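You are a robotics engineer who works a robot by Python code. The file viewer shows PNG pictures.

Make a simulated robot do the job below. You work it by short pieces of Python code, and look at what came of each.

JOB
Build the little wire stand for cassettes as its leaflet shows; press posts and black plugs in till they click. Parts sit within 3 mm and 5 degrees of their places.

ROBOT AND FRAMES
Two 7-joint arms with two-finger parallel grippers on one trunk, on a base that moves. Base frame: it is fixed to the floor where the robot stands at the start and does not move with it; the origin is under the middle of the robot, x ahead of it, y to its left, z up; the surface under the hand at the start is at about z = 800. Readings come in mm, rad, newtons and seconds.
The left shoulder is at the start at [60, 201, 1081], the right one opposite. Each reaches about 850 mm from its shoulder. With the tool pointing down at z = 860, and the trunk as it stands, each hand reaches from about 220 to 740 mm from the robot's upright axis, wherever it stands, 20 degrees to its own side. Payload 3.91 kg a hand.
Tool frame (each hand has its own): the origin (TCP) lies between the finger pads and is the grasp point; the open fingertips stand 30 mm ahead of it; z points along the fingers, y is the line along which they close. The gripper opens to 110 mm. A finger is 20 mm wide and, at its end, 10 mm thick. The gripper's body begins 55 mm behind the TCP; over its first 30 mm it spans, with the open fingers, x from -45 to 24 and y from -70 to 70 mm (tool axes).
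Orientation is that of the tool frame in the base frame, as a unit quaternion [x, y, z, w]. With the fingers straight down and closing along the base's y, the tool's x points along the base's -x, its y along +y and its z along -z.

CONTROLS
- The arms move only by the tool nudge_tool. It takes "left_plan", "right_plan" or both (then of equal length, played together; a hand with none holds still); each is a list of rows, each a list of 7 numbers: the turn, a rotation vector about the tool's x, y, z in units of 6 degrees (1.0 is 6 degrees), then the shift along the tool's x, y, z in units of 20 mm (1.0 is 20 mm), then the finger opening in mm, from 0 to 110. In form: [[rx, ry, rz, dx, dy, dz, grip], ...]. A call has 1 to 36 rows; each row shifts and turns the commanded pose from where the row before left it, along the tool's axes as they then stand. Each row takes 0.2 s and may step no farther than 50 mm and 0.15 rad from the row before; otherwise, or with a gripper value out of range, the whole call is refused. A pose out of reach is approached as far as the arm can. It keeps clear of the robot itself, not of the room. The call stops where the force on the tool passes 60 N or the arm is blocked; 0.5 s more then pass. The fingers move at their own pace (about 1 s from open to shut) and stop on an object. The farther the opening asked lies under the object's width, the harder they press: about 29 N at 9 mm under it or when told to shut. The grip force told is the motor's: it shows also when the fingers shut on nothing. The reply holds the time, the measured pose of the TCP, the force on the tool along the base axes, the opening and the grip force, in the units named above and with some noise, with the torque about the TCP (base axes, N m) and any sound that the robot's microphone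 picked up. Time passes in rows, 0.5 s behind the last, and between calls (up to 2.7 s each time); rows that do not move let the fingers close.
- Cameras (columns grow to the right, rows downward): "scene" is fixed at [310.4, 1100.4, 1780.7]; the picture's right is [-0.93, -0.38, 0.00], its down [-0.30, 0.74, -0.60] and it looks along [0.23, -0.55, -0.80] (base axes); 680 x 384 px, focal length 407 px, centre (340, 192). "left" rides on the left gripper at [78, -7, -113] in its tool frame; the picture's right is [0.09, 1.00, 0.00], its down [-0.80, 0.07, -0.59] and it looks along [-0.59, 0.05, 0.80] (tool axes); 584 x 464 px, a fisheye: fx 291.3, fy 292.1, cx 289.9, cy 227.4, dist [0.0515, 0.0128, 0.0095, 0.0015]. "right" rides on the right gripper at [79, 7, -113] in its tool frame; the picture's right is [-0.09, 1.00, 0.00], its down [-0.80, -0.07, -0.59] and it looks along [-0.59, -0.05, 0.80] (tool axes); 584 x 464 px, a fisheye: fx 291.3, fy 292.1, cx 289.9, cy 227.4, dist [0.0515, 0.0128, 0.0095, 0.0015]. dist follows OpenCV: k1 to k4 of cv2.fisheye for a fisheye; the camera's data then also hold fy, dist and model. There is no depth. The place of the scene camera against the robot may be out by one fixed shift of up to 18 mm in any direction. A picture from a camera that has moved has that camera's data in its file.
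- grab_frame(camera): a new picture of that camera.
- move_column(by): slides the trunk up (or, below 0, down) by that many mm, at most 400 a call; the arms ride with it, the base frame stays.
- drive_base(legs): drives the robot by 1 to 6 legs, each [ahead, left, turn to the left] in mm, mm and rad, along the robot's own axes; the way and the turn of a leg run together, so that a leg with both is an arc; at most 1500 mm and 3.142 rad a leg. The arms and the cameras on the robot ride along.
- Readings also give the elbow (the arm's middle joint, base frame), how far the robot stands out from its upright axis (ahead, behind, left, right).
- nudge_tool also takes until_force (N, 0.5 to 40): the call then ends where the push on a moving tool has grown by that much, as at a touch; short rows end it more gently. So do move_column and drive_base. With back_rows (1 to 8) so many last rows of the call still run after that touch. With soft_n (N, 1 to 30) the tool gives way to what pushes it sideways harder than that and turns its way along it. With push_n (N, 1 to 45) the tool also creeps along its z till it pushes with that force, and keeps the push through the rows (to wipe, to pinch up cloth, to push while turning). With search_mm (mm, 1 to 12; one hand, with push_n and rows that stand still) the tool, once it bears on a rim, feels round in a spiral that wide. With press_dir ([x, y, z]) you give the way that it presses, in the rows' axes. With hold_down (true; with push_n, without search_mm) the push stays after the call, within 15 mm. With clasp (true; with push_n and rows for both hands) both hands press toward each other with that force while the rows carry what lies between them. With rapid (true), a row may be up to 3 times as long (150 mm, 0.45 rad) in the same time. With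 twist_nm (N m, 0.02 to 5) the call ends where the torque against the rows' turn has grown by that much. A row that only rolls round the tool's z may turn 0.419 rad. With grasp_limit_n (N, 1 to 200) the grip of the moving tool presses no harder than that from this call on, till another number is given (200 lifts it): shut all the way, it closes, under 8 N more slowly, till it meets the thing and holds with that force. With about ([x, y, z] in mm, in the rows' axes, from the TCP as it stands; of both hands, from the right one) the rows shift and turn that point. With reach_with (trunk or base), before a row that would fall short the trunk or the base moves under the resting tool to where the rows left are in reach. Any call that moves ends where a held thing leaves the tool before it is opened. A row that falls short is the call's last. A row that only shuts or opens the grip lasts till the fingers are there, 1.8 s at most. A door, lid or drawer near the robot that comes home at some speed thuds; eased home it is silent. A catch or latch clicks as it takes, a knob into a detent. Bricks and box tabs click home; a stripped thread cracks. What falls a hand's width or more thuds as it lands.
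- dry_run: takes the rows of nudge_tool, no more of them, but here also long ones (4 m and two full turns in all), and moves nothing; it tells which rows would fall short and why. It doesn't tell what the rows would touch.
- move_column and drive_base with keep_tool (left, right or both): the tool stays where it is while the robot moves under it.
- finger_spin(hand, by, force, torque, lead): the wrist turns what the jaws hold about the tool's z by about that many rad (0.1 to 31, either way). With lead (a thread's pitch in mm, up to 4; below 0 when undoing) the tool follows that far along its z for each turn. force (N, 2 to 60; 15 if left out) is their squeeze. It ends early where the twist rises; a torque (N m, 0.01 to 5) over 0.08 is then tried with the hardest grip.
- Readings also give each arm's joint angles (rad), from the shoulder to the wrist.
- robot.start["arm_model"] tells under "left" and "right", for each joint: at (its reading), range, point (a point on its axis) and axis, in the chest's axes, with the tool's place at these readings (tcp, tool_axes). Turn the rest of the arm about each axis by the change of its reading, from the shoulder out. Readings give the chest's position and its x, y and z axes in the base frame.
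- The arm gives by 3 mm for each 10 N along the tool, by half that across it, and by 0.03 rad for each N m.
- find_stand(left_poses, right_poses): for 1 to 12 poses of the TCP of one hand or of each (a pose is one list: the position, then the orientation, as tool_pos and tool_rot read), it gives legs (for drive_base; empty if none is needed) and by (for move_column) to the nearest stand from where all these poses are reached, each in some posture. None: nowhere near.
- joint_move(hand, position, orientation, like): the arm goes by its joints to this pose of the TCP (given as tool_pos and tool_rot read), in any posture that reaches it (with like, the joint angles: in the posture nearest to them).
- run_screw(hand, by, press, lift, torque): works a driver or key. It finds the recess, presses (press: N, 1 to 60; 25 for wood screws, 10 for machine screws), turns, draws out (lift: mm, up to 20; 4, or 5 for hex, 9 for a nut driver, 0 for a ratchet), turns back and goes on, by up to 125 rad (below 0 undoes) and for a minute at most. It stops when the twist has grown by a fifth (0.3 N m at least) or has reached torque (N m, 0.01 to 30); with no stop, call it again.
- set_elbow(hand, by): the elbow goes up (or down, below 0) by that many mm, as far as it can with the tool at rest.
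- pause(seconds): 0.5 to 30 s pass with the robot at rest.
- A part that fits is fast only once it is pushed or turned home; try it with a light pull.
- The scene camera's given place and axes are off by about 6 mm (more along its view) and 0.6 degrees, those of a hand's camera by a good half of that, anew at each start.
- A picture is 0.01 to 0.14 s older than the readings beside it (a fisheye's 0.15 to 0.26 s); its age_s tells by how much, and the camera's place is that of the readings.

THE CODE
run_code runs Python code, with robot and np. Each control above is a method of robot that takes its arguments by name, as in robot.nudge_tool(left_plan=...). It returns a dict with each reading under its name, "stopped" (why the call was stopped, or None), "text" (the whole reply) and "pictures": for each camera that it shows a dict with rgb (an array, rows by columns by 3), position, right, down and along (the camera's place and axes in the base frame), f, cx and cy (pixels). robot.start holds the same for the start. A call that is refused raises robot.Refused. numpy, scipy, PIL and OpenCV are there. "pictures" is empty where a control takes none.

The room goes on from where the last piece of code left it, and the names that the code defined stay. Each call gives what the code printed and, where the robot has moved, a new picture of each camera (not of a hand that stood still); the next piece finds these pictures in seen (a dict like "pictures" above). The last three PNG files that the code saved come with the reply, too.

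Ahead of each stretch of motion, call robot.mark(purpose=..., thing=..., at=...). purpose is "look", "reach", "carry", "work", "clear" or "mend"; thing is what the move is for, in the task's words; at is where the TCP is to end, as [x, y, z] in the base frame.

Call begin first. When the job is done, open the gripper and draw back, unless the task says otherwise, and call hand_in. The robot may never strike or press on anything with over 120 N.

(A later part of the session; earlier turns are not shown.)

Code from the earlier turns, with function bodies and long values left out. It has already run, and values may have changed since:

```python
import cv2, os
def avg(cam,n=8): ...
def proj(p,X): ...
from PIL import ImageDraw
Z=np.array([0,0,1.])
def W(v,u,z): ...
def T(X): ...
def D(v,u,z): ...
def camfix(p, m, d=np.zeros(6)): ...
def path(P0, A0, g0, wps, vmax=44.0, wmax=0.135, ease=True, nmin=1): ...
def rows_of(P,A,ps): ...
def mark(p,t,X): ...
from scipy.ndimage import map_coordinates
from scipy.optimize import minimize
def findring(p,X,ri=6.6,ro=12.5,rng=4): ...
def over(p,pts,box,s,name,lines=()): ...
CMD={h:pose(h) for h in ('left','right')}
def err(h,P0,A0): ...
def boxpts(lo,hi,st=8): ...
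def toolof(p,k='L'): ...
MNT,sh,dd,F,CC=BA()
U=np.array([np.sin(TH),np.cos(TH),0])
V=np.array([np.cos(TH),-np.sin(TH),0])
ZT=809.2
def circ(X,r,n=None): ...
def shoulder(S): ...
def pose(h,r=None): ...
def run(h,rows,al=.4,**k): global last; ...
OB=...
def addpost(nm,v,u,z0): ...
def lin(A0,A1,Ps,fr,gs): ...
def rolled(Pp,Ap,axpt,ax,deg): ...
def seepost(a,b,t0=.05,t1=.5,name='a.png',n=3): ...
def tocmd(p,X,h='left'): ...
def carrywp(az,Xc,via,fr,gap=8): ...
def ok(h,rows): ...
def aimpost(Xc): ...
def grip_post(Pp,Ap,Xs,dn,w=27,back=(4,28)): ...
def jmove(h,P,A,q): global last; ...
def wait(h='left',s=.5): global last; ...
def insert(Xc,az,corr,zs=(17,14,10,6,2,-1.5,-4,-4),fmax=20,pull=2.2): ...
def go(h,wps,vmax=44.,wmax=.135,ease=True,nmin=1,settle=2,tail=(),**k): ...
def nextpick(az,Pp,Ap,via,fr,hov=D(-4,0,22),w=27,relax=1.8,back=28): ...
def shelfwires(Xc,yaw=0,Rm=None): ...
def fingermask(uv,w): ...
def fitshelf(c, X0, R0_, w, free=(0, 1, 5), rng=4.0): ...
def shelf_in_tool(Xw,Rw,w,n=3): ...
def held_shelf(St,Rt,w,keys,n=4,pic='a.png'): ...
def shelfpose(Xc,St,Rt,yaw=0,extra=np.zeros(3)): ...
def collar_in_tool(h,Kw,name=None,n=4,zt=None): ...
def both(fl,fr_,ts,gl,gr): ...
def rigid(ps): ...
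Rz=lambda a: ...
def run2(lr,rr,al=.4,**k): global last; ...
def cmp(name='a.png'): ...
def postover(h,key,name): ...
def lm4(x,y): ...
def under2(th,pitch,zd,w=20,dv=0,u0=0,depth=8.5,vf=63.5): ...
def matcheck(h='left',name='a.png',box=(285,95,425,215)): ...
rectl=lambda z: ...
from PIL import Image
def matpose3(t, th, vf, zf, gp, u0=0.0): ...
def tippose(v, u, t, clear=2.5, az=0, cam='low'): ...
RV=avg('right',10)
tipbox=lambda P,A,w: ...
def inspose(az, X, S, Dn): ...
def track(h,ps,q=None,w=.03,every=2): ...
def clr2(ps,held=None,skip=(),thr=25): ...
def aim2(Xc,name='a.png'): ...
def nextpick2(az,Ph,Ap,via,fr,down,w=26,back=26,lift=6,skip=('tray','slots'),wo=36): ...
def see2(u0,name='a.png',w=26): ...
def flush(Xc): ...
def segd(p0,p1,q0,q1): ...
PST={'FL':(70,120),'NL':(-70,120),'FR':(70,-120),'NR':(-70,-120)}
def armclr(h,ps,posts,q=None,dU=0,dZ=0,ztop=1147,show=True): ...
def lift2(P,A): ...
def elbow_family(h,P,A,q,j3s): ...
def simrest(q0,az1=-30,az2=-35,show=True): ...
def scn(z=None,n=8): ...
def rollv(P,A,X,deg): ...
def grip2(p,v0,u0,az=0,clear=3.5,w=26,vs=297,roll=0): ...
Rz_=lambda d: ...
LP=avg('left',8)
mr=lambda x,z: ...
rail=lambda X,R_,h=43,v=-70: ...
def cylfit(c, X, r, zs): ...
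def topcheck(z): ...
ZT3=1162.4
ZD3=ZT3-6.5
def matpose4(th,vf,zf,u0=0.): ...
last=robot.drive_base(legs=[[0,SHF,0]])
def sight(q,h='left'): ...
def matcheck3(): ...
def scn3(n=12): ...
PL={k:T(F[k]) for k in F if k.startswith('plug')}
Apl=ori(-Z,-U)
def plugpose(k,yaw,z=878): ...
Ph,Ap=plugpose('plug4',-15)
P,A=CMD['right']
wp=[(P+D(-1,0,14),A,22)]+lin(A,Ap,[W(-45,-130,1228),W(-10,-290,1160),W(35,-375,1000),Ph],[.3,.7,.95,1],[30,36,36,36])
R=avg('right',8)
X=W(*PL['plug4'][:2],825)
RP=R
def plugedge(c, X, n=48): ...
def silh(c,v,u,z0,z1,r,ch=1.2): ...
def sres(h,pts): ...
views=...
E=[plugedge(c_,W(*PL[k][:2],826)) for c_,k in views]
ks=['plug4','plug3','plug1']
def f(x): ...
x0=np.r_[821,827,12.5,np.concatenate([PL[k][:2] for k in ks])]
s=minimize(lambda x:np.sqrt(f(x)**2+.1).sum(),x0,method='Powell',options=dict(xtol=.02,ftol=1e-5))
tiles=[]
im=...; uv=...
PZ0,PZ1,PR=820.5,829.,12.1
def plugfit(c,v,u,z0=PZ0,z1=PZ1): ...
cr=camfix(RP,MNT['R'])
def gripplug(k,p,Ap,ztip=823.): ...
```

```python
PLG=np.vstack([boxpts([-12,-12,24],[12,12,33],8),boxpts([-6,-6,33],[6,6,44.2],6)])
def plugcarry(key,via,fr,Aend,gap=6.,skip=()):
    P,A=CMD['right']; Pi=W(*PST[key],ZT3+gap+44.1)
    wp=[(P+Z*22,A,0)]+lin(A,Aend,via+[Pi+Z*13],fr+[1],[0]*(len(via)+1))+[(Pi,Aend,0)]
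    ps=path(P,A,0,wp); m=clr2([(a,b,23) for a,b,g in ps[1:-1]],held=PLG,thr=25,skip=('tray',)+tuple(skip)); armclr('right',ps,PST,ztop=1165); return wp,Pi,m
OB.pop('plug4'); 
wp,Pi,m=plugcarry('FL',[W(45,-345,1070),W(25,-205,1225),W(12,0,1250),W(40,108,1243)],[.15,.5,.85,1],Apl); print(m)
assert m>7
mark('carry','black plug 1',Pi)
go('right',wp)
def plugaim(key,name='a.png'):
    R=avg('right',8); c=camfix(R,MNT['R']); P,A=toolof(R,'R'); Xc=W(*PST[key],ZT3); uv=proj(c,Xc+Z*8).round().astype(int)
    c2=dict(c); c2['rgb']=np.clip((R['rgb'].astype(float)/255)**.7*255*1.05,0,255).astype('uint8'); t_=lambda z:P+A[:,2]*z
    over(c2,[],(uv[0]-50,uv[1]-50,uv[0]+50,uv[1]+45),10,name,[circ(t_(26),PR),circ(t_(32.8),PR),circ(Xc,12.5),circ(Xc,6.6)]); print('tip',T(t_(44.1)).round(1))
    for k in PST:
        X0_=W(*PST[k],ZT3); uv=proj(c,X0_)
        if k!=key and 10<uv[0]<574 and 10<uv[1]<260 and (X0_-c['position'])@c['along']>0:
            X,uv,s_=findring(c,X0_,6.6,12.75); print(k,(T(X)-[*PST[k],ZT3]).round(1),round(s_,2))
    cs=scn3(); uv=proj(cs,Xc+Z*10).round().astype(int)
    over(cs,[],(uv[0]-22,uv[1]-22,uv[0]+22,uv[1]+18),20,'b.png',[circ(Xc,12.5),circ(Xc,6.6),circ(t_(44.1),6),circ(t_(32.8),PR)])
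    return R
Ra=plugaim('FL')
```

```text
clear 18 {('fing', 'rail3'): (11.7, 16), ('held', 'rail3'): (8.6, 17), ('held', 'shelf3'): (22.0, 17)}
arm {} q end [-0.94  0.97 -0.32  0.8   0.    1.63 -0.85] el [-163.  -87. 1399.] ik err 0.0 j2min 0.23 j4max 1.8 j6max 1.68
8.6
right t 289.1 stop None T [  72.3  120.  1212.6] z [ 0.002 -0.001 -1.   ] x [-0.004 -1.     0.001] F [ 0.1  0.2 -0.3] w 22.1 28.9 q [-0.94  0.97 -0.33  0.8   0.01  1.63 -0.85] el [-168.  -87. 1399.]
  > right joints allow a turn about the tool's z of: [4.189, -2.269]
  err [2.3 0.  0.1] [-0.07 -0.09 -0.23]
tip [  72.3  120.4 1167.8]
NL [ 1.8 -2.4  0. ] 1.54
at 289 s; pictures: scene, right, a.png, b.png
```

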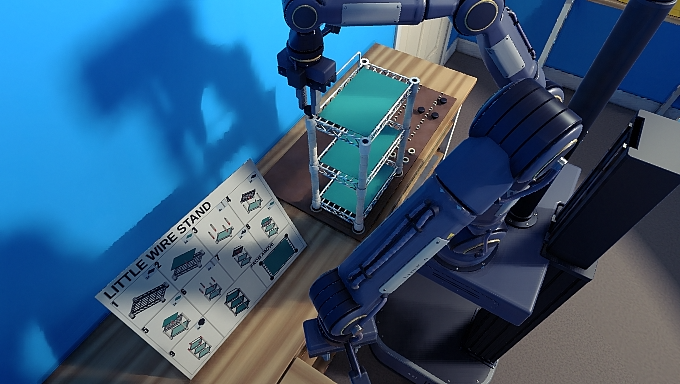

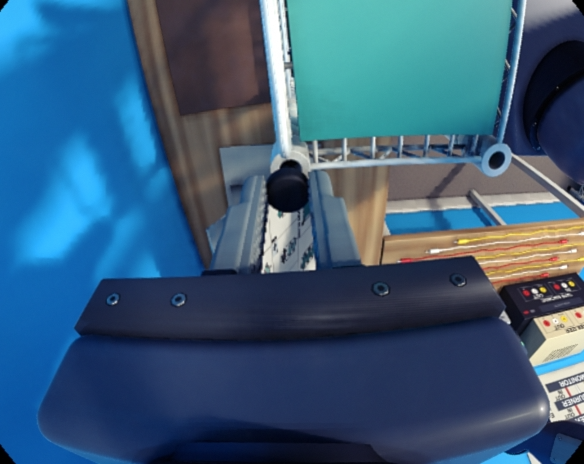

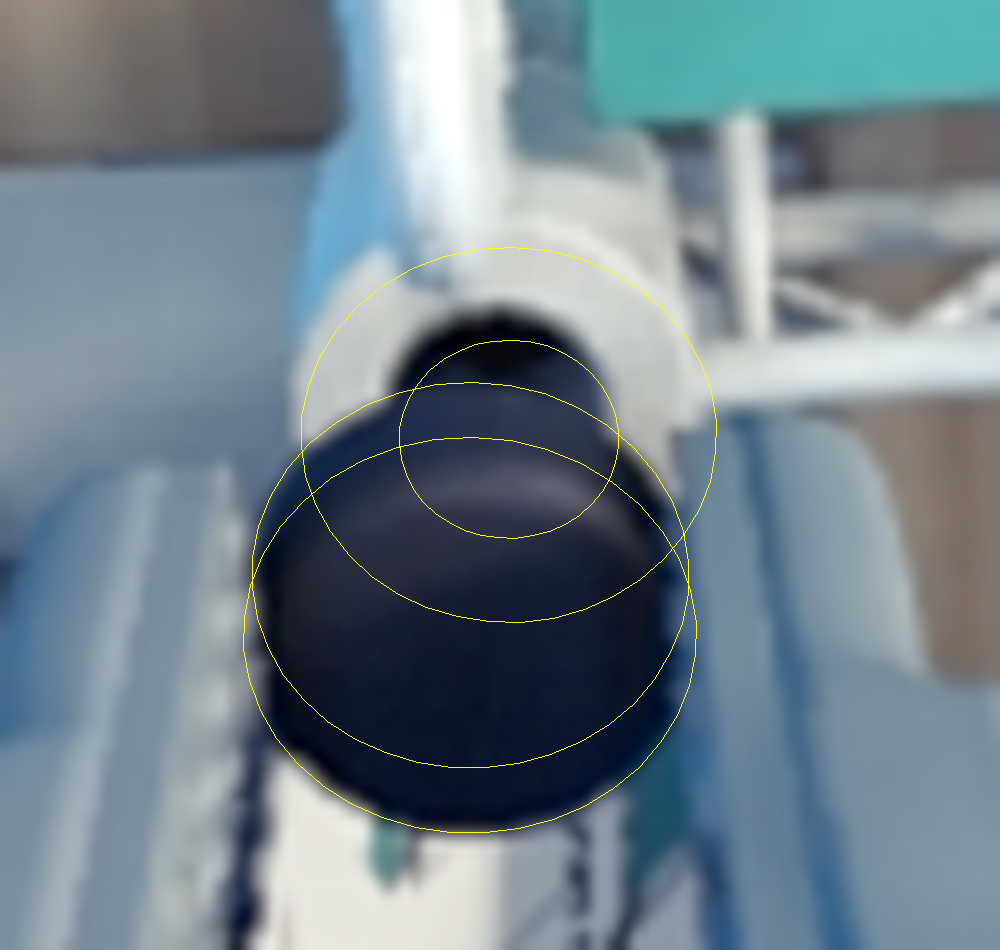

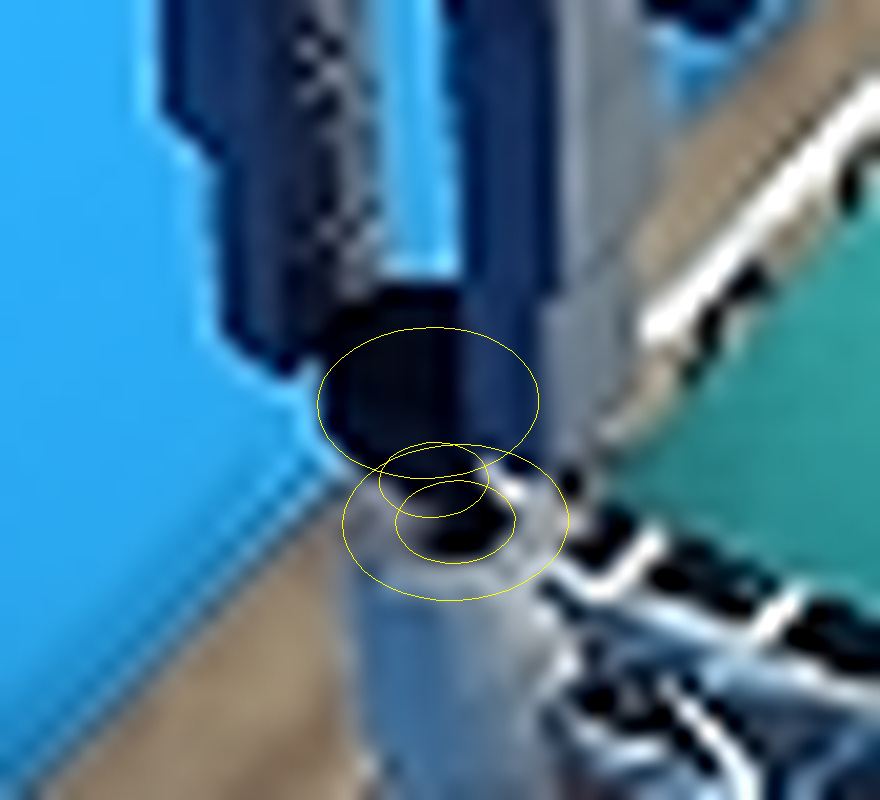

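```python
def pluginsert(corr,zs=(14.5,12,8,4,1,-2,-4.5,-4.5),pull=1.5,fmax=20):
    P,A=CMD['right']; X=P+corr; X[2]=ZT3+32.6
    mark('work','black plug',X)
    ps=[(X+Z*z,A,0) for z in tuple(zs)+(pull,)*3]; rows=rows_of(P,A,ps); ok('right',rows)
    r=run('right',rows,al=0,until_force=fmax); print(r.get('right_mean force'),r['right_wrist_torque'],'z',(T(pose('right')[0])[2]-X[2]).round(1)); return r
r=pluginsert(D(-1.5,-2.2,0))
def plugview(key):
    R=avg('right',6); c=camfix(R,MNT['R']); P,A=toolof(R,'R'); Xc=W(*PST[key],ZT3); uv=proj(c,Xc).round().astype(int); t_=lambda z:P+A[:,2]*z
    c2=dict(c); c2['rgb']=np.clip((R['rgb'].astype(float)/255)**.7*255*1.05,0,255).astype('uint8')
    over(c2,[],(uv[0]-45,uv[1]-45,uv[0]+45,uv[1]+40),9,'a.png',[circ(t_(26),PR),circ(t_(32.8),PR)])
plugview('FL')
```

```text
right t 291.4 stop None T [  71.   116.5 1195.2] z [ 0.001 -0.001 -1.   ] x [-0.005 -1.     0.001] F [ 0.3  1.2 -2.2] w 22.1 29.2 q [-0.95  0.96 -0.33  0.88  0.    1.57 -0.85] el [-167.  -91. 1400.]
  > right joints allow a turn about the tool's z of: [4.189, -2.443]
  > heard: snap
[0.44, -0.01, -1.46] [0.02, -0.02, -0.04] z 0.2
at 291 s; pictures: scene, right, a.png
```

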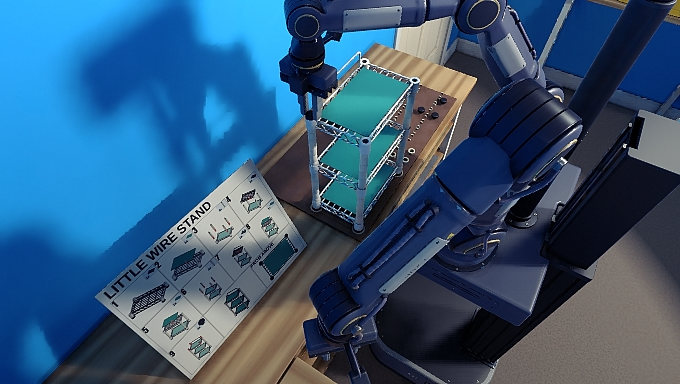

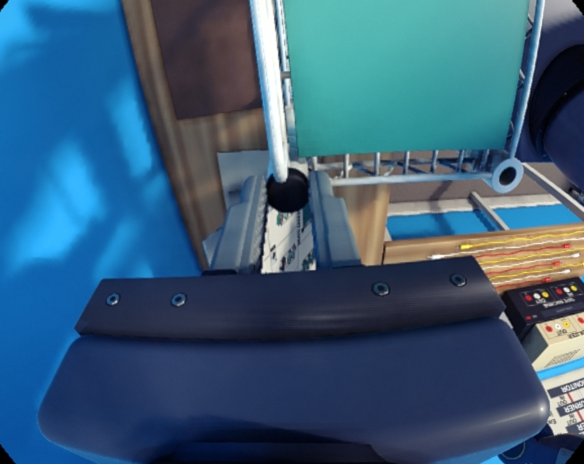

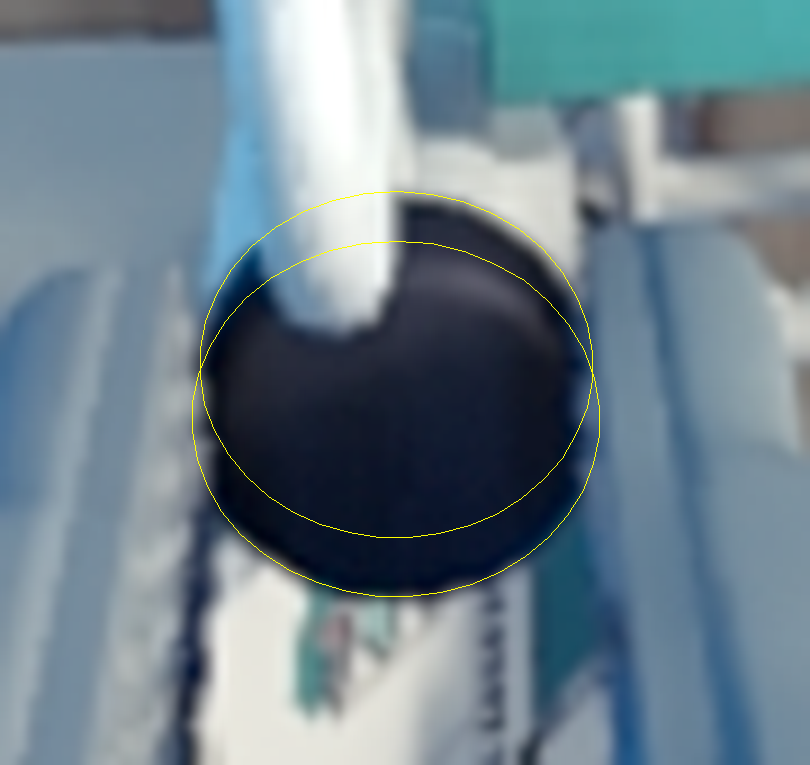

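```python
OFF=D(.9,-2.3,0)
def plugnext(k,via,fr,yaw=-15,down=3.):
    P,A=CMD['right']; P1_=P-Z*down; P0_=P1_+Z*1.2; Ph,Ap=plugpose(k,yaw)
    wp=[(P0_+Z*24,A,34)]+lin(A,Ap,via+[Ph],fr+[1],[36]*(len(via)+1))
    ps=path(P0_,A,34,wp); m=clr2(ps[1:],thr=25,skip=('tray',k)); armclr('right',ps,PST,ztop=1172)
    rows=rows_of(P,A,[(P1_,A,0),(P0_,A,0)])+[[0]*6+[34]]+rows_of(P0_,A,ps+[(Ph,Ap,36)]*2); ok('right',rows); return rows,Ph,Ap,m
def plugsee(k):
    R=avg('right',8); cr=camfix(R,MNT['R']); x,n_,md=plugfit(cr,*PL[k][:2]); x,n_,md=plugfit(cr,*x); print(k,x.round(1),n_,round(md,2),'tool',T(toolof(R,'R')[0]).round(1)); PL[k]=np.r_[x,PZ1]
    uv=proj(cr,W(*x,825)).round().astype(int); c2=dict(cr); c2['rgb']=np.clip((R['rgb'].astype(float)/255)**.55*255*1.2,0,255).astype('uint8')
    over(c2,[],(uv[0]-45,uv[1]-40,uv[0]+45,uv[1]+40),8,'b.png',[circ(W(*x,PZ1-1.8),PR),circ(W(*x,PZ0),PR)]); return R
rows,Ph,Ap,m=plugnext('plug3',[W(35,100,1248),W(5,-20,1255),W(-5,-205,1228),W(-12,-360,1070)],[0,.15,.5,.85]); print(m,len(rows))
assert m>7
mark('reach','black plug 2',Ph-Z*25)
run('right',rows); err('right',Ph,Ap); Rs=plugsee('plug3')
c=scn3(); over(c,[],(290,35,440,165),7,'a.png',[rectl(ZD3+2),circ(W(70,120,ZT3+7),12)])
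```

```text
clear 19 {('fing', 'rail3'): (7.1, 0), ('fing', 'plug2'): (24.8, 18)}
arm {} q end [ 0.14  0.71 -0.51  1.95  0.05  0.37 -1.87] el [-110. -347. 1373.] ik err 0.0 j2min 0.09 j4max 1.98 j6max 1.66
7.1 25
right t 297.5 stop None T [ -14.3 -407.4  877.3] z [ 0.004 -0.002 -1.   ] x [-0.261 -0.965  0.001] F [-0.6  0.1 -0.2] w 36.3 0.0 q [ 0.12  0.71 -0.52  1.96  0.07  0.36 -1.88] el [-110. -346. 1373.]
  > right joints allow a turn about the tool's z of: [5.76, -2.094]
  err [-0.6  0.2 -0.7] [-0.11 -0.21 -0.1 ]
plug3 [ -14.8 -409.9] 47 0.26 tool [ -14.8 -407.6  878. ]
at 297 s; pictures: scene, right, b.png, a.png
```

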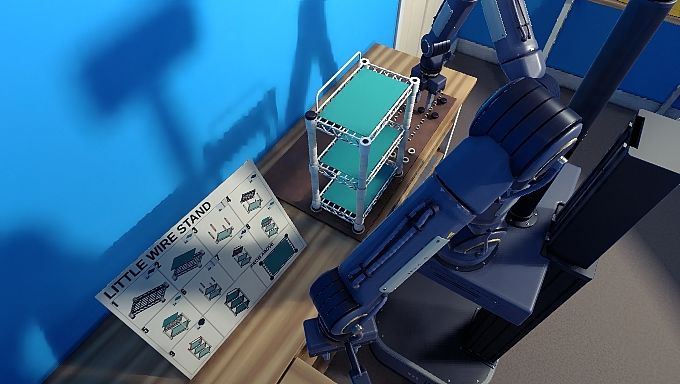

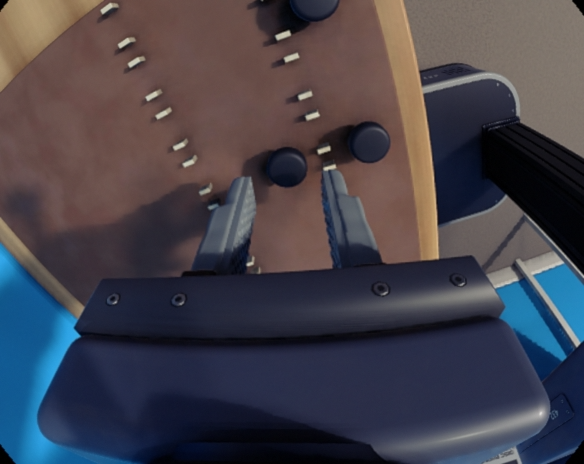

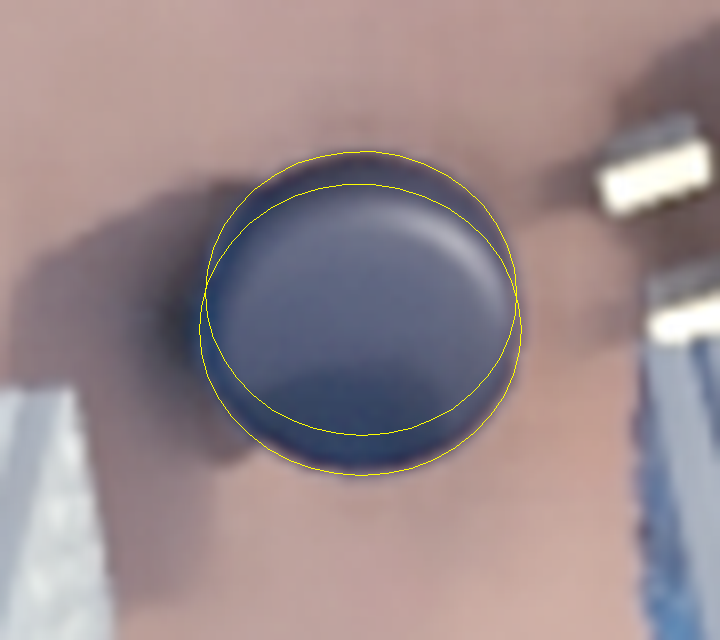

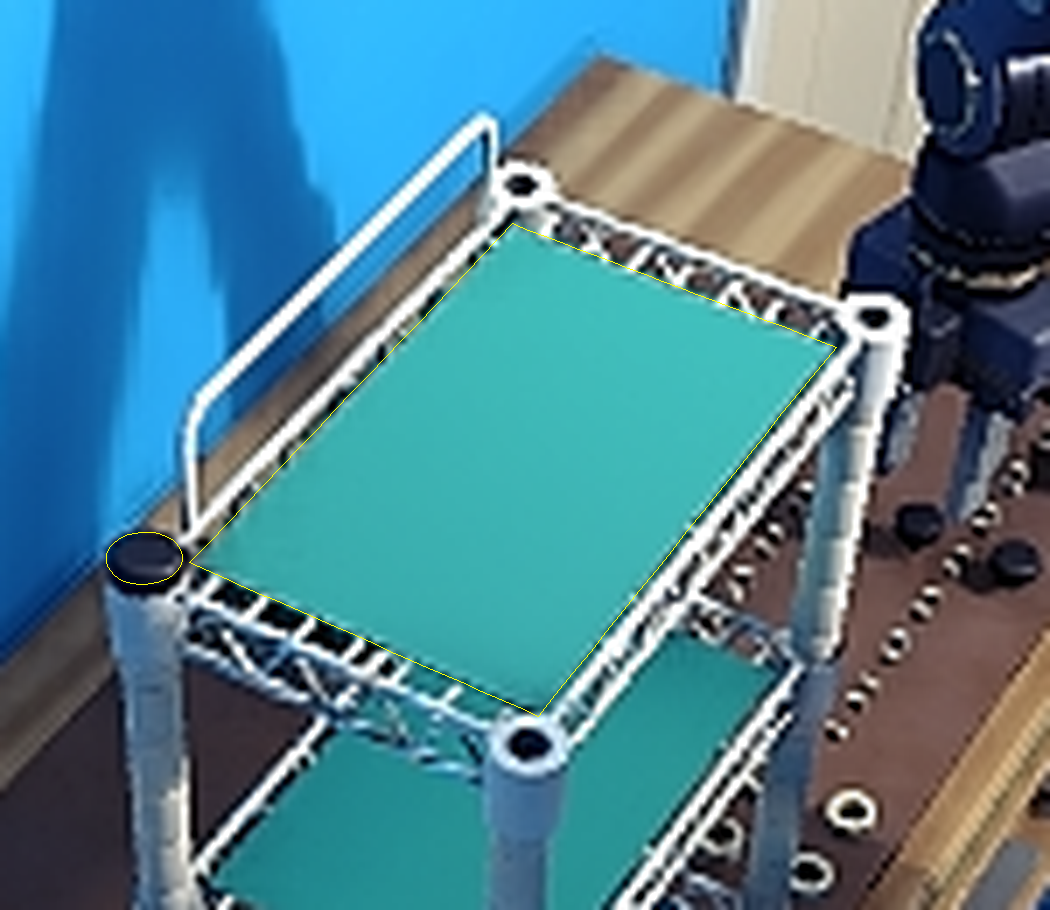

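```python
Rg=gripplug('plug3',Rs,Ap); OB.pop('plug3')
import shutil; shutil.copy('a.png','c.png')
assert 20<last['right_width']<24.5
def plugcarry(key,via,fr,Aend,gap=6.,skip=()):
    P,A=CMD['right']; Pi=W(*PST[key],ZT3+gap+44.1)+OFF
    wp=[(P+Z*22,A,0)]+lin(A,Aend,via+[Pi+Z*13],fr+[1],[0]*(len(via)+1))+[(Pi,Aend,0)]
    ps=path(P,A,0,wp); m=clr2([(a,b,23) for a,b,g in ps[1:-1]],held=PLG,thr=25,skip=('tray',)+tuple(skip)); armclr('right',ps,PST,ztop=1172); return wp,Pi,m
wp,Pi,m=plugcarry('NL',[W(-18,-360,1070),W(-30,-205,1228),W(-55,0,1248)],[.15,.5,.85],Apl); print(m)
assert m>7
mark('carry','black plug 2',Pi)
go('right',wp); Ra=plugaim('NL')
```

```text
right t 299.2 stop None T [ -14.4 -410.4  853.1] z [-0.001  0.003 -1.   ] x [-0.26  -0.966 -0.002] F [-0.7  0.2  1.8] w 22.0 29.3 q [ 0.18  0.77 -0.48  1.93  0.08  0.32 -1.9 ] el [ -95. -355. 1359.]
  > right joints allow a turn about the tool's z of: [5.76, -2.094]
  err [-0.4 -0.6  0.1] [ 0.16  0.05 -0.07]
head top in tool z 24.249885188381995 24.124942594190998
clear 18 {('held', 'shelf3'): (21.8, 17)}
arm {} q end [-1.12  0.68 -0.15  1.3  -0.1   1.46 -0.56] el [-235. -144. 1453.] ik err 0.0 j2min 0.03 j4max 1.99 j6max 1.52
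21.8
right t 304.5 stop None T [ -68.8  118.5 1211.7] z [-0.006  0.    -1.   ] x [ 0.003 -1.    -0.   ] F [-0.5  0.4  0.5] w 22.0 29.2 q [-1.18  0.69 -0.27  1.32 -0.03  1.45 -0.62] el [-247. -137. 1456.]
  > right joints allow a turn about the tool's z of: [2.967, -2.618]
  err [ 0.3  0.8 -0.8] [0.02 0.37 0.16]
tip [ -69.6  119.3 1167.7]
FL [-7.8  0.4  0. ] 0.28
at 305 s; pictures: scene, right, c.png, a.png, b.png
```

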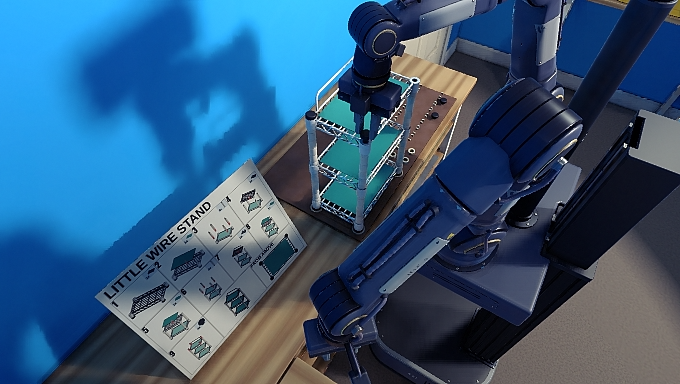

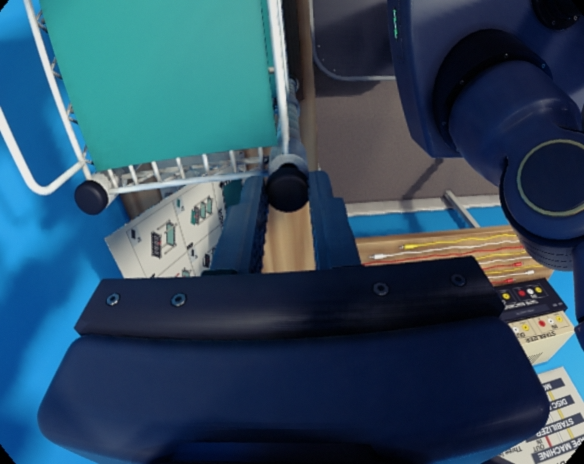

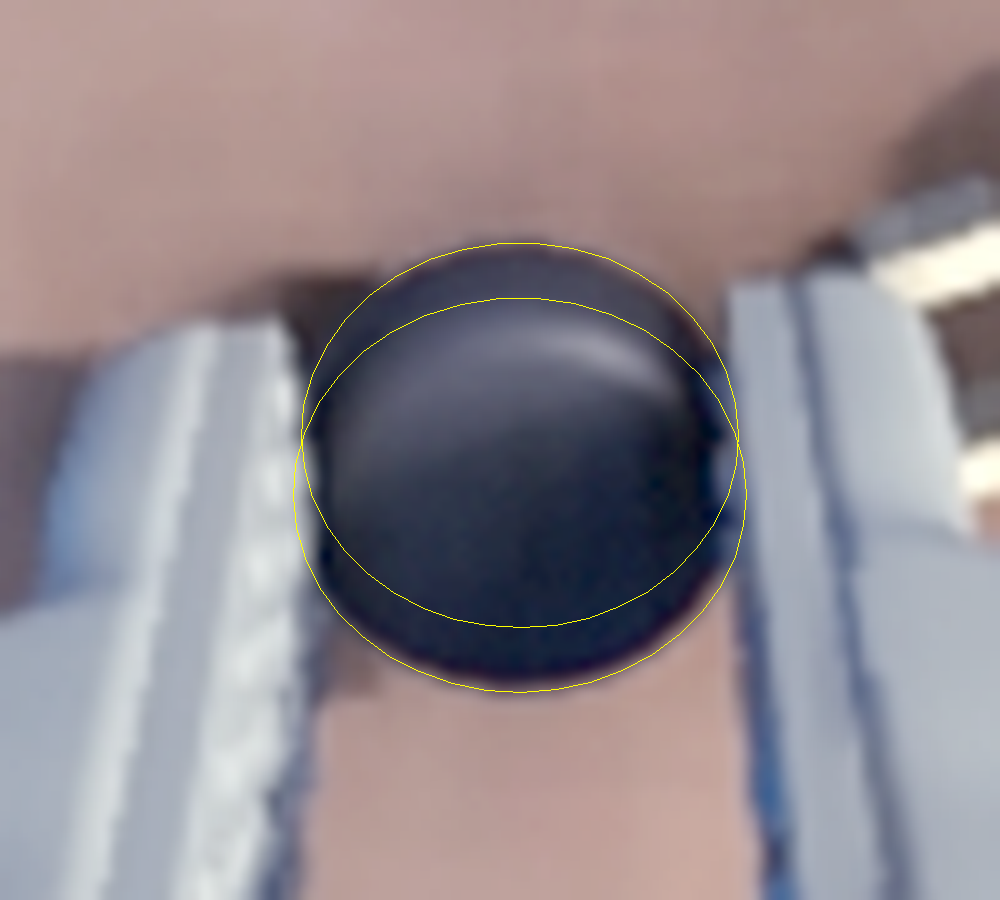

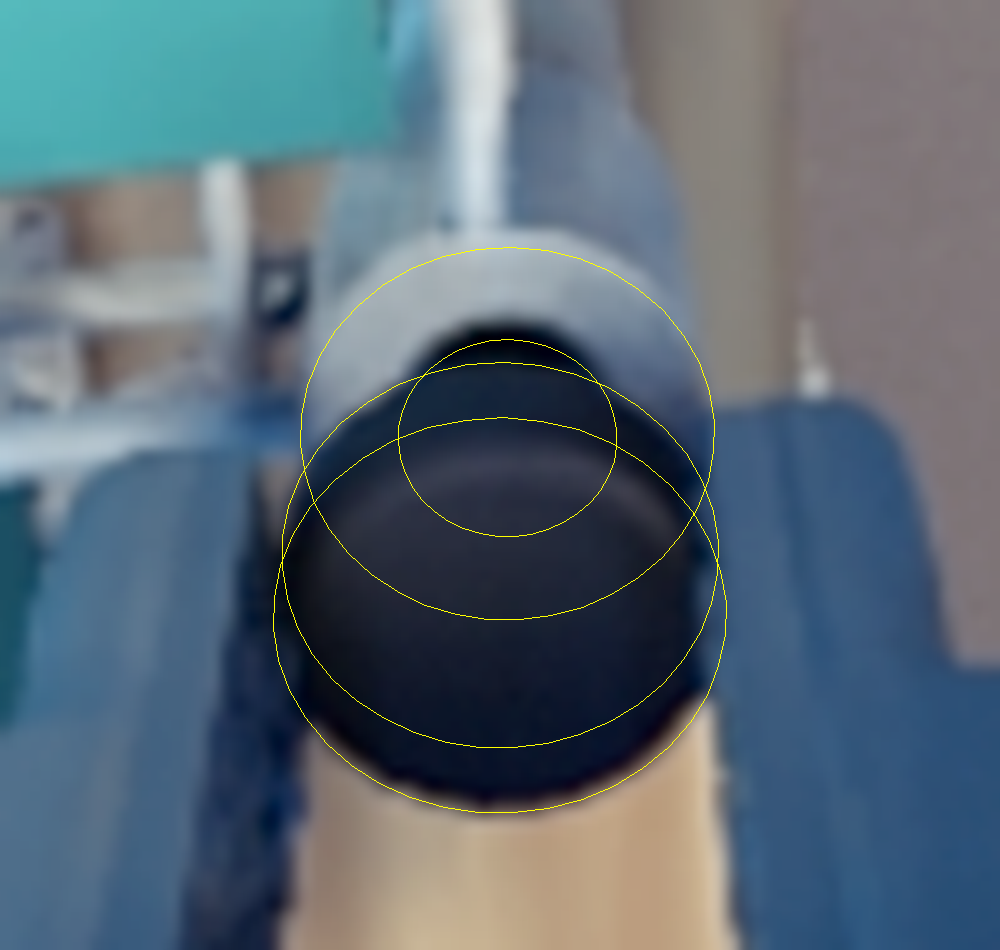

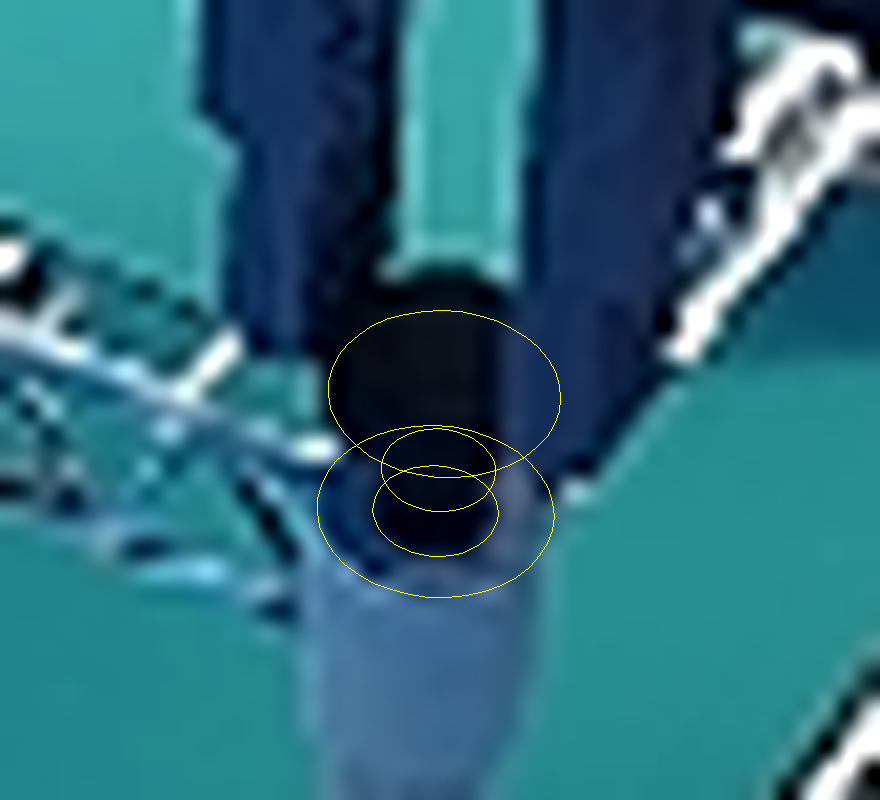

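```python
r=pluginsert(D(-.3,-.3,0),pull=2.0); plugview('NL')
```

```text
right t 306.9 stop None T [ -68.3  118.6 1196.9] z [-0.006  0.    -1.   ] x [ 0.003 -1.    -0.   ] F [-0.7 -0.1 -2.5] w 22.0 29.1 q [-1.18  0.69 -0.26  1.35 -0.03  1.4  -0.62] el [-245. -135. 1455.]
  > right joints allow a turn about the tool's z of: [2.793, -2.967]
  > heard: snap
[-0.35, 0.02, -1.72] [0.01, 0.02, -0.06] z 1.9
at 307 s; pictures: scene, right, a.png
```

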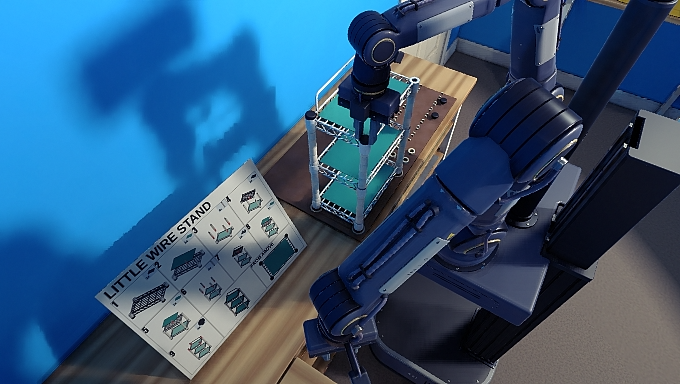

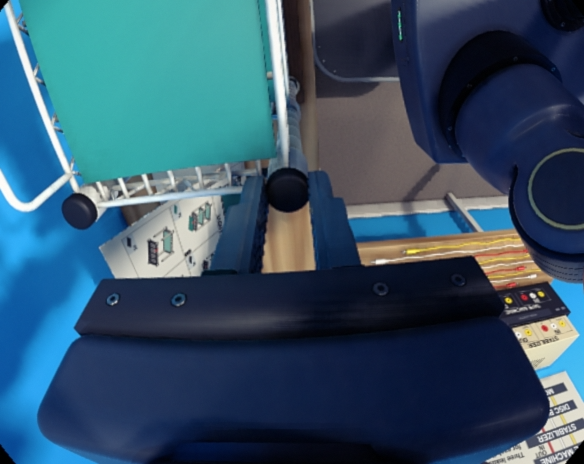

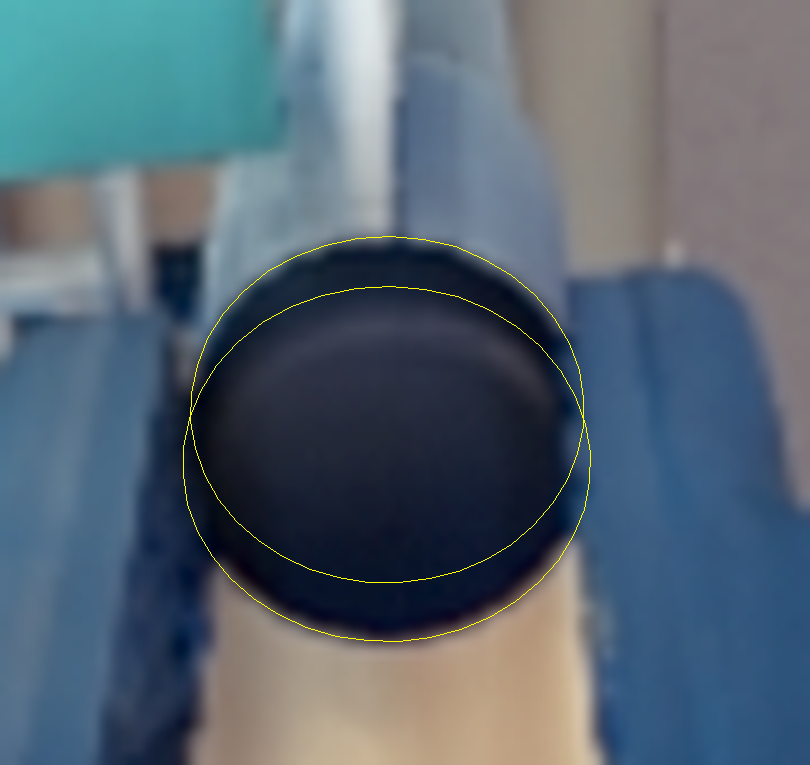

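```python
OB['shelf3']=([-83,-133,1132],[83,133,1171])
for k in ('plug2','plug1'):
    x,n_,md=plugfit(camfix(Rs,MNT['R']),PL[k][0]-1,PL[k][1]-2) if k=='plug2' else (np.array([-61.,-497]),0,0); print(k,x,n_,md); PL[k]=np.r_[x,PZ1]
rows,Ph,Ap,m=plugnext('plug2',[W(-66,20,1243),W(-62,-205,1226),W(-64,-360,1070)],[.1,.5,.85],yaw=-25,down=4.); print(m,len(rows))
assert m>12
mark('reach','black plug 3',Ph-Z*25)
run('right',rows); err('right',Ph,Ap); Rs=plugsee('plug2')
```

```text
plug2 [ -66.715 -409.235] 44 0.264966600536355
plug1 [ -61. -497.] 0 0
clear 18 {}
arm {} q end [ 0.19  0.64 -0.52  2.11  0.06  0.26 -1.78] el [-131. -360. 1384.] ik err 0.0 j2min -0.11 j4max 2.14 j6max 1.49
25 24
right t 312.9 stop None T [ -67.5 -409.7  877.9] z [-0.002 -0.002 -1.   ] x [-0.427 -0.904  0.003] F [ 0.  -0.2  0.3] w 35.8 0.0 q [ 0.15  0.64 -0.56  2.12  0.14  0.26 -1.86] el [-129. -355. 1386.]
  > right joints allow a turn about the tool's z of: [5.76, -2.269]
  err [-0.8 -0.5 -0.1] [-0.12  0.13 -0.3 ]
plug2 [ -68.5 -408.3] 48 0.24 tool [ -68.3 -408.7  877.9]
at 313 s; pictures: scene, right, b.png
```

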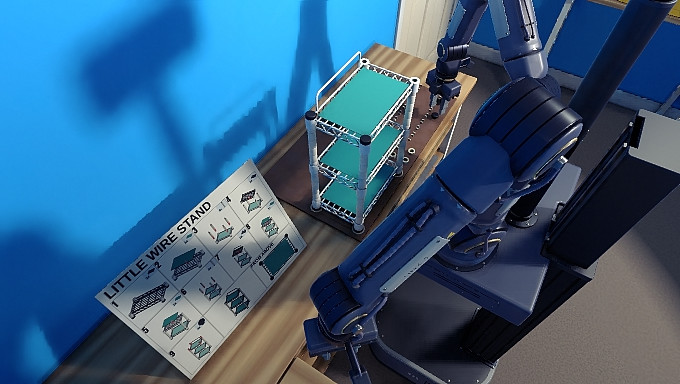

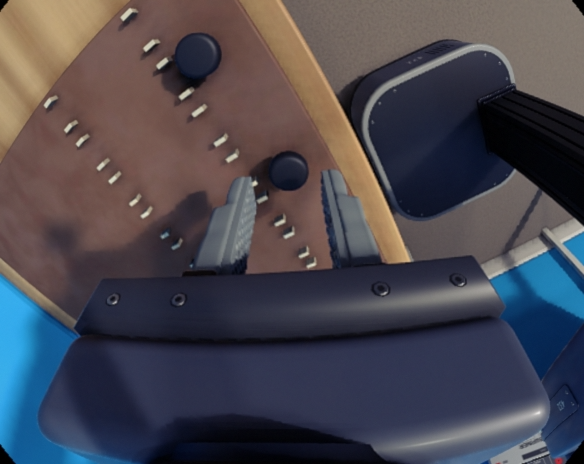

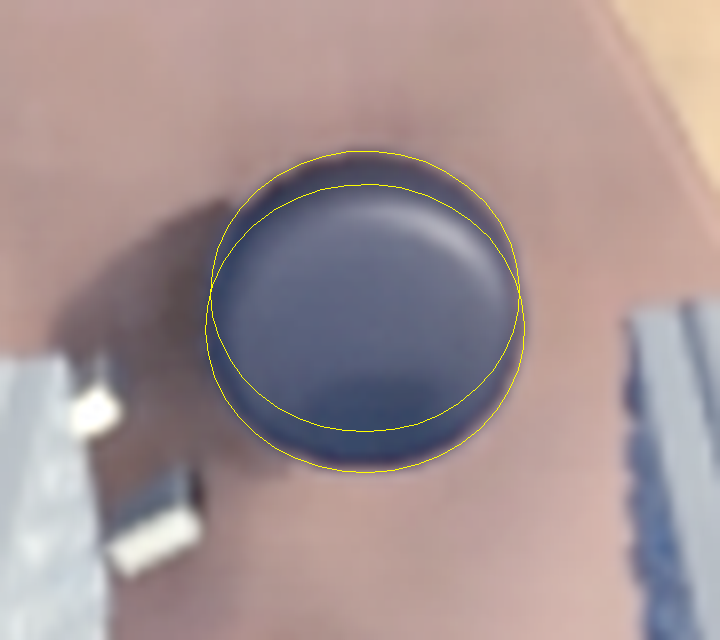

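```python
x,n_,md=plugfit(camfix(Rs,MNT['R']),-61,-496); print(x,n_,md); PL['plug1']=np.r_[x,PZ1]
Rg=gripplug('plug2',Rs,Ap); OB.pop('plug2'); shutil.copy('a.png','c.png')
assert 20<last['right_width']<24.5
OFF=D(.6,-1.8,0)
wp,Pi,m=plugcarry('FR',[W(-35,-345,1060),W(35,-215,1215),W(62,-150,1240)],[.25,.75,.95],Apl); print(m)
assert m>7
mark('carry','black plug 3',Pi)
go('right',wp); Ra=plugaim('FR')
```

```text
[ -62.654 -493.132] 44 0.24920144811717387
right t 315.1 stop None T [ -68.3 -410.   853.1] z [-0.001  0.002 -1.   ] x [-0.423 -0.906 -0.002] F [-0.6 -0.1  0. ] w 22.3 28.9 q [ 0.24  0.71 -0.49  2.09  0.15  0.2  -1.87] el [-116. -368. 1361.]
  > right joints allow a turn about the tool's z of: [5.934, -2.269]
  err [-1.1 -1.   0.1] [ 0.14  0.04 -0.01]
head top in tool z 23.661399989507686 24.080699994753786
clear 12 {('fing', 'rail3'): (16.7, 11), ('held', 'shelf3'): (14.1, 11), ('held', 'rail3'): (12.5, 11)}
arm {} q end [-0.82  0.49 -0.53  1.4  -0.09  1.43 -1.22] el [-220. -227. 1461.] ik err 0.0 j2min 0.13 j4max 2.14 j6max 1.5
12.5
right t 319.2 stop None T [  71.1 -121.5 1212.4] z [ 0.     0.001 -1.   ] x [-0.001 -1.    -0.001] F [0. 0. 0.] w 22.3 29.3 q [-0.92  0.52 -0.69  1.4  -0.01  1.42 -1.29] el [-226. -209. 1464.]
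  > right joints allow a turn about the tool's z of: [5.061, -1.92]
  err [ 0.5  0.3 -0.1] [ 0.06 -0.03 -0.08]
tip [  70.9 -122.1 1168.7]
NR [ 1.5 -3.3  0. ] 1.78
at 319 s; pictures: scene, right, c.png, a.png, b.png
```

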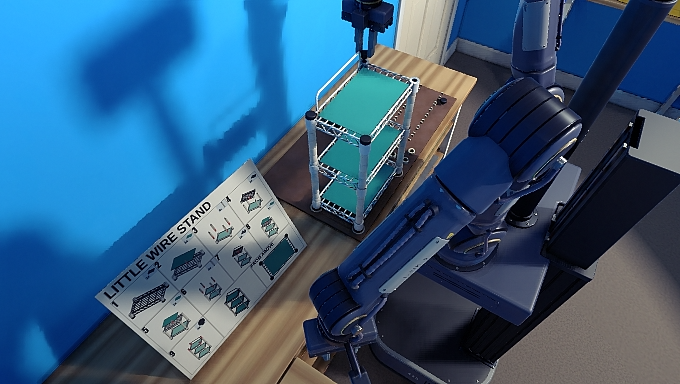

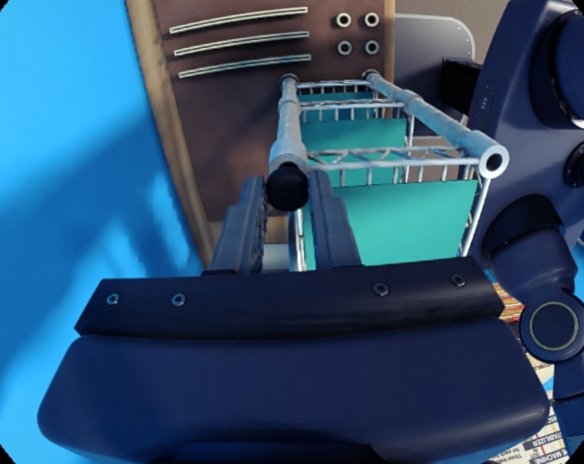

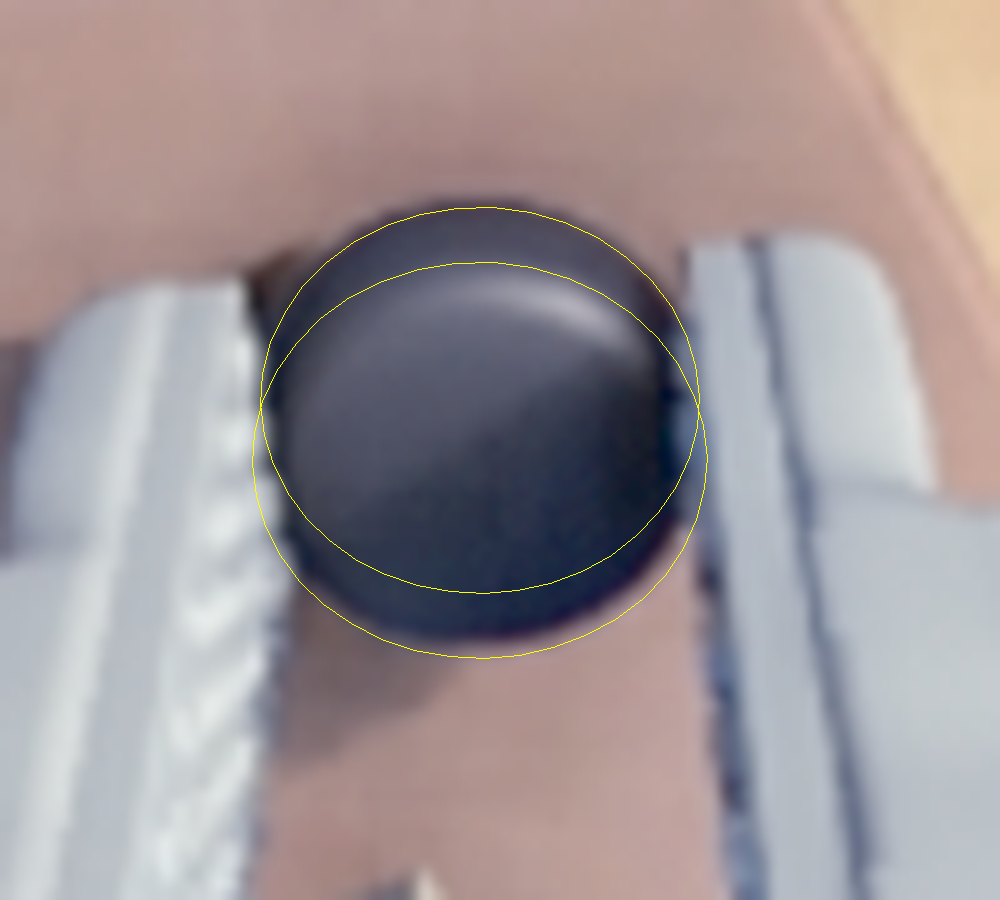

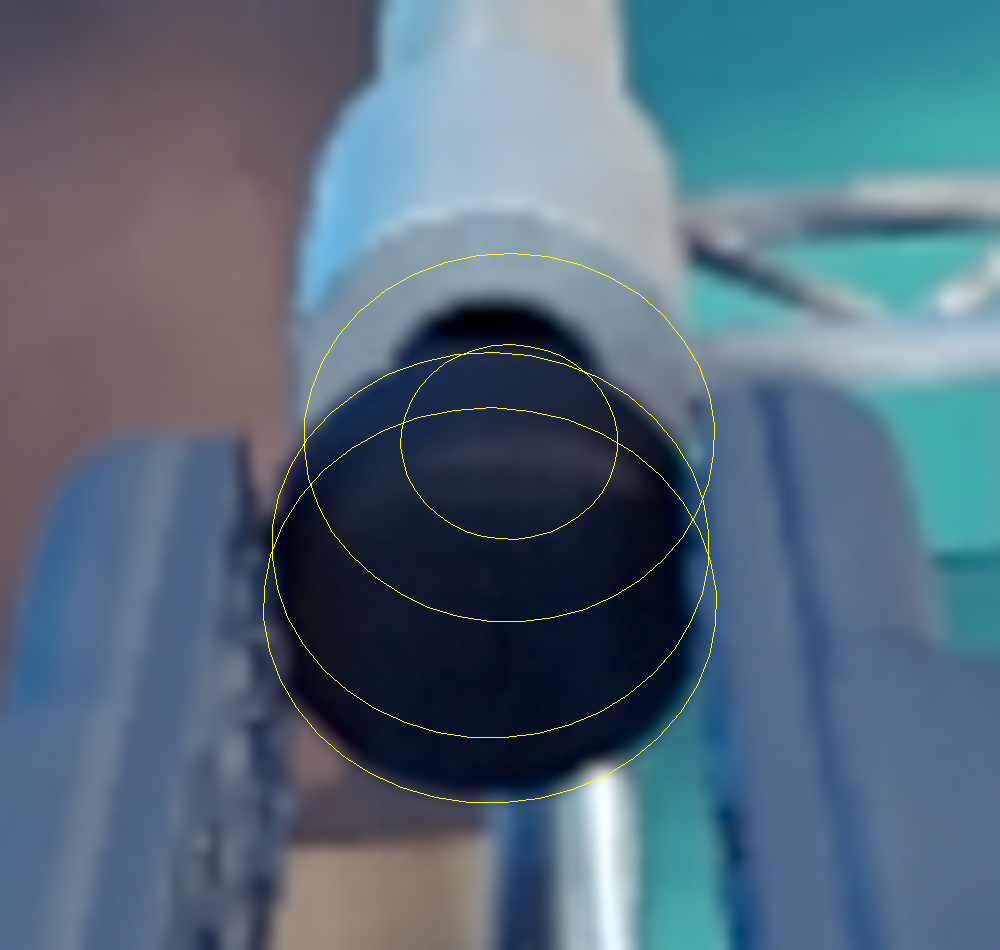

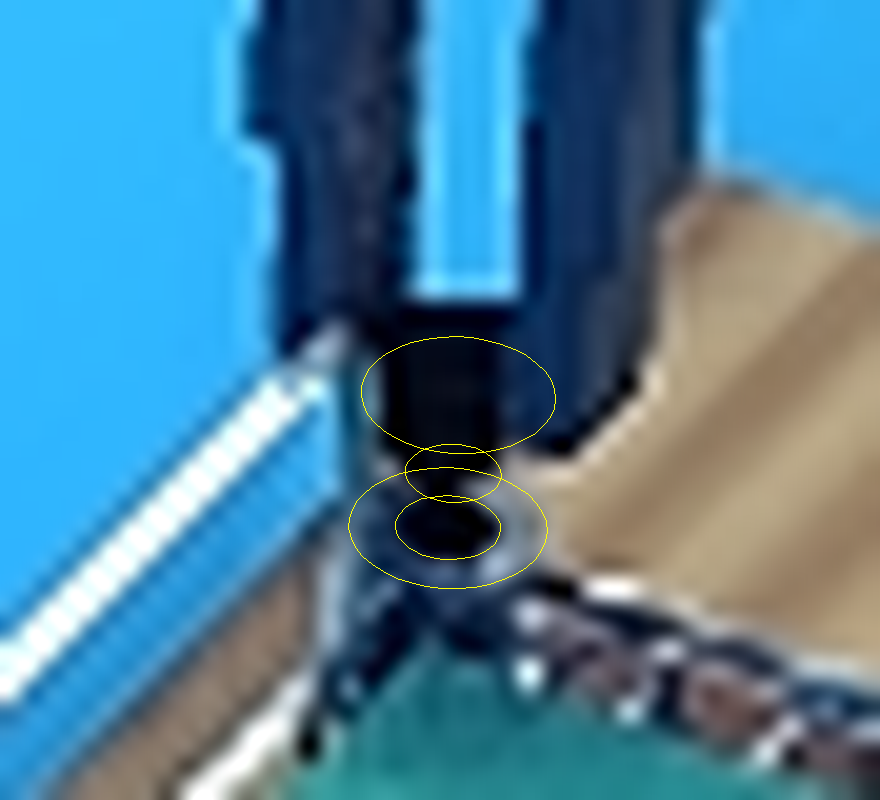

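```python
r=pluginsert(D(0,-.2,0),pull=1.8); plugview('FR')
```

```text
right t 321.6 stop None T [  69.6 -120.6 1196. ] z [-0.    -0.001 -1.   ] x [-0.002 -1.     0.001] F [ 0.5  0.7 -2.7] w 22.3 28.7 q [-0.93  0.53 -0.71  1.44  0.    1.38 -1.3 ] el [-225. -201. 1465.]
  > right joints allow a turn about the tool's z of: [5.061, -1.92]
  > heard: snap
[0.06, -0.01, -1.65] [-0.07, -0.02, 0.02] z 1.0
at 322 s; pictures: scene, right, a.png
```

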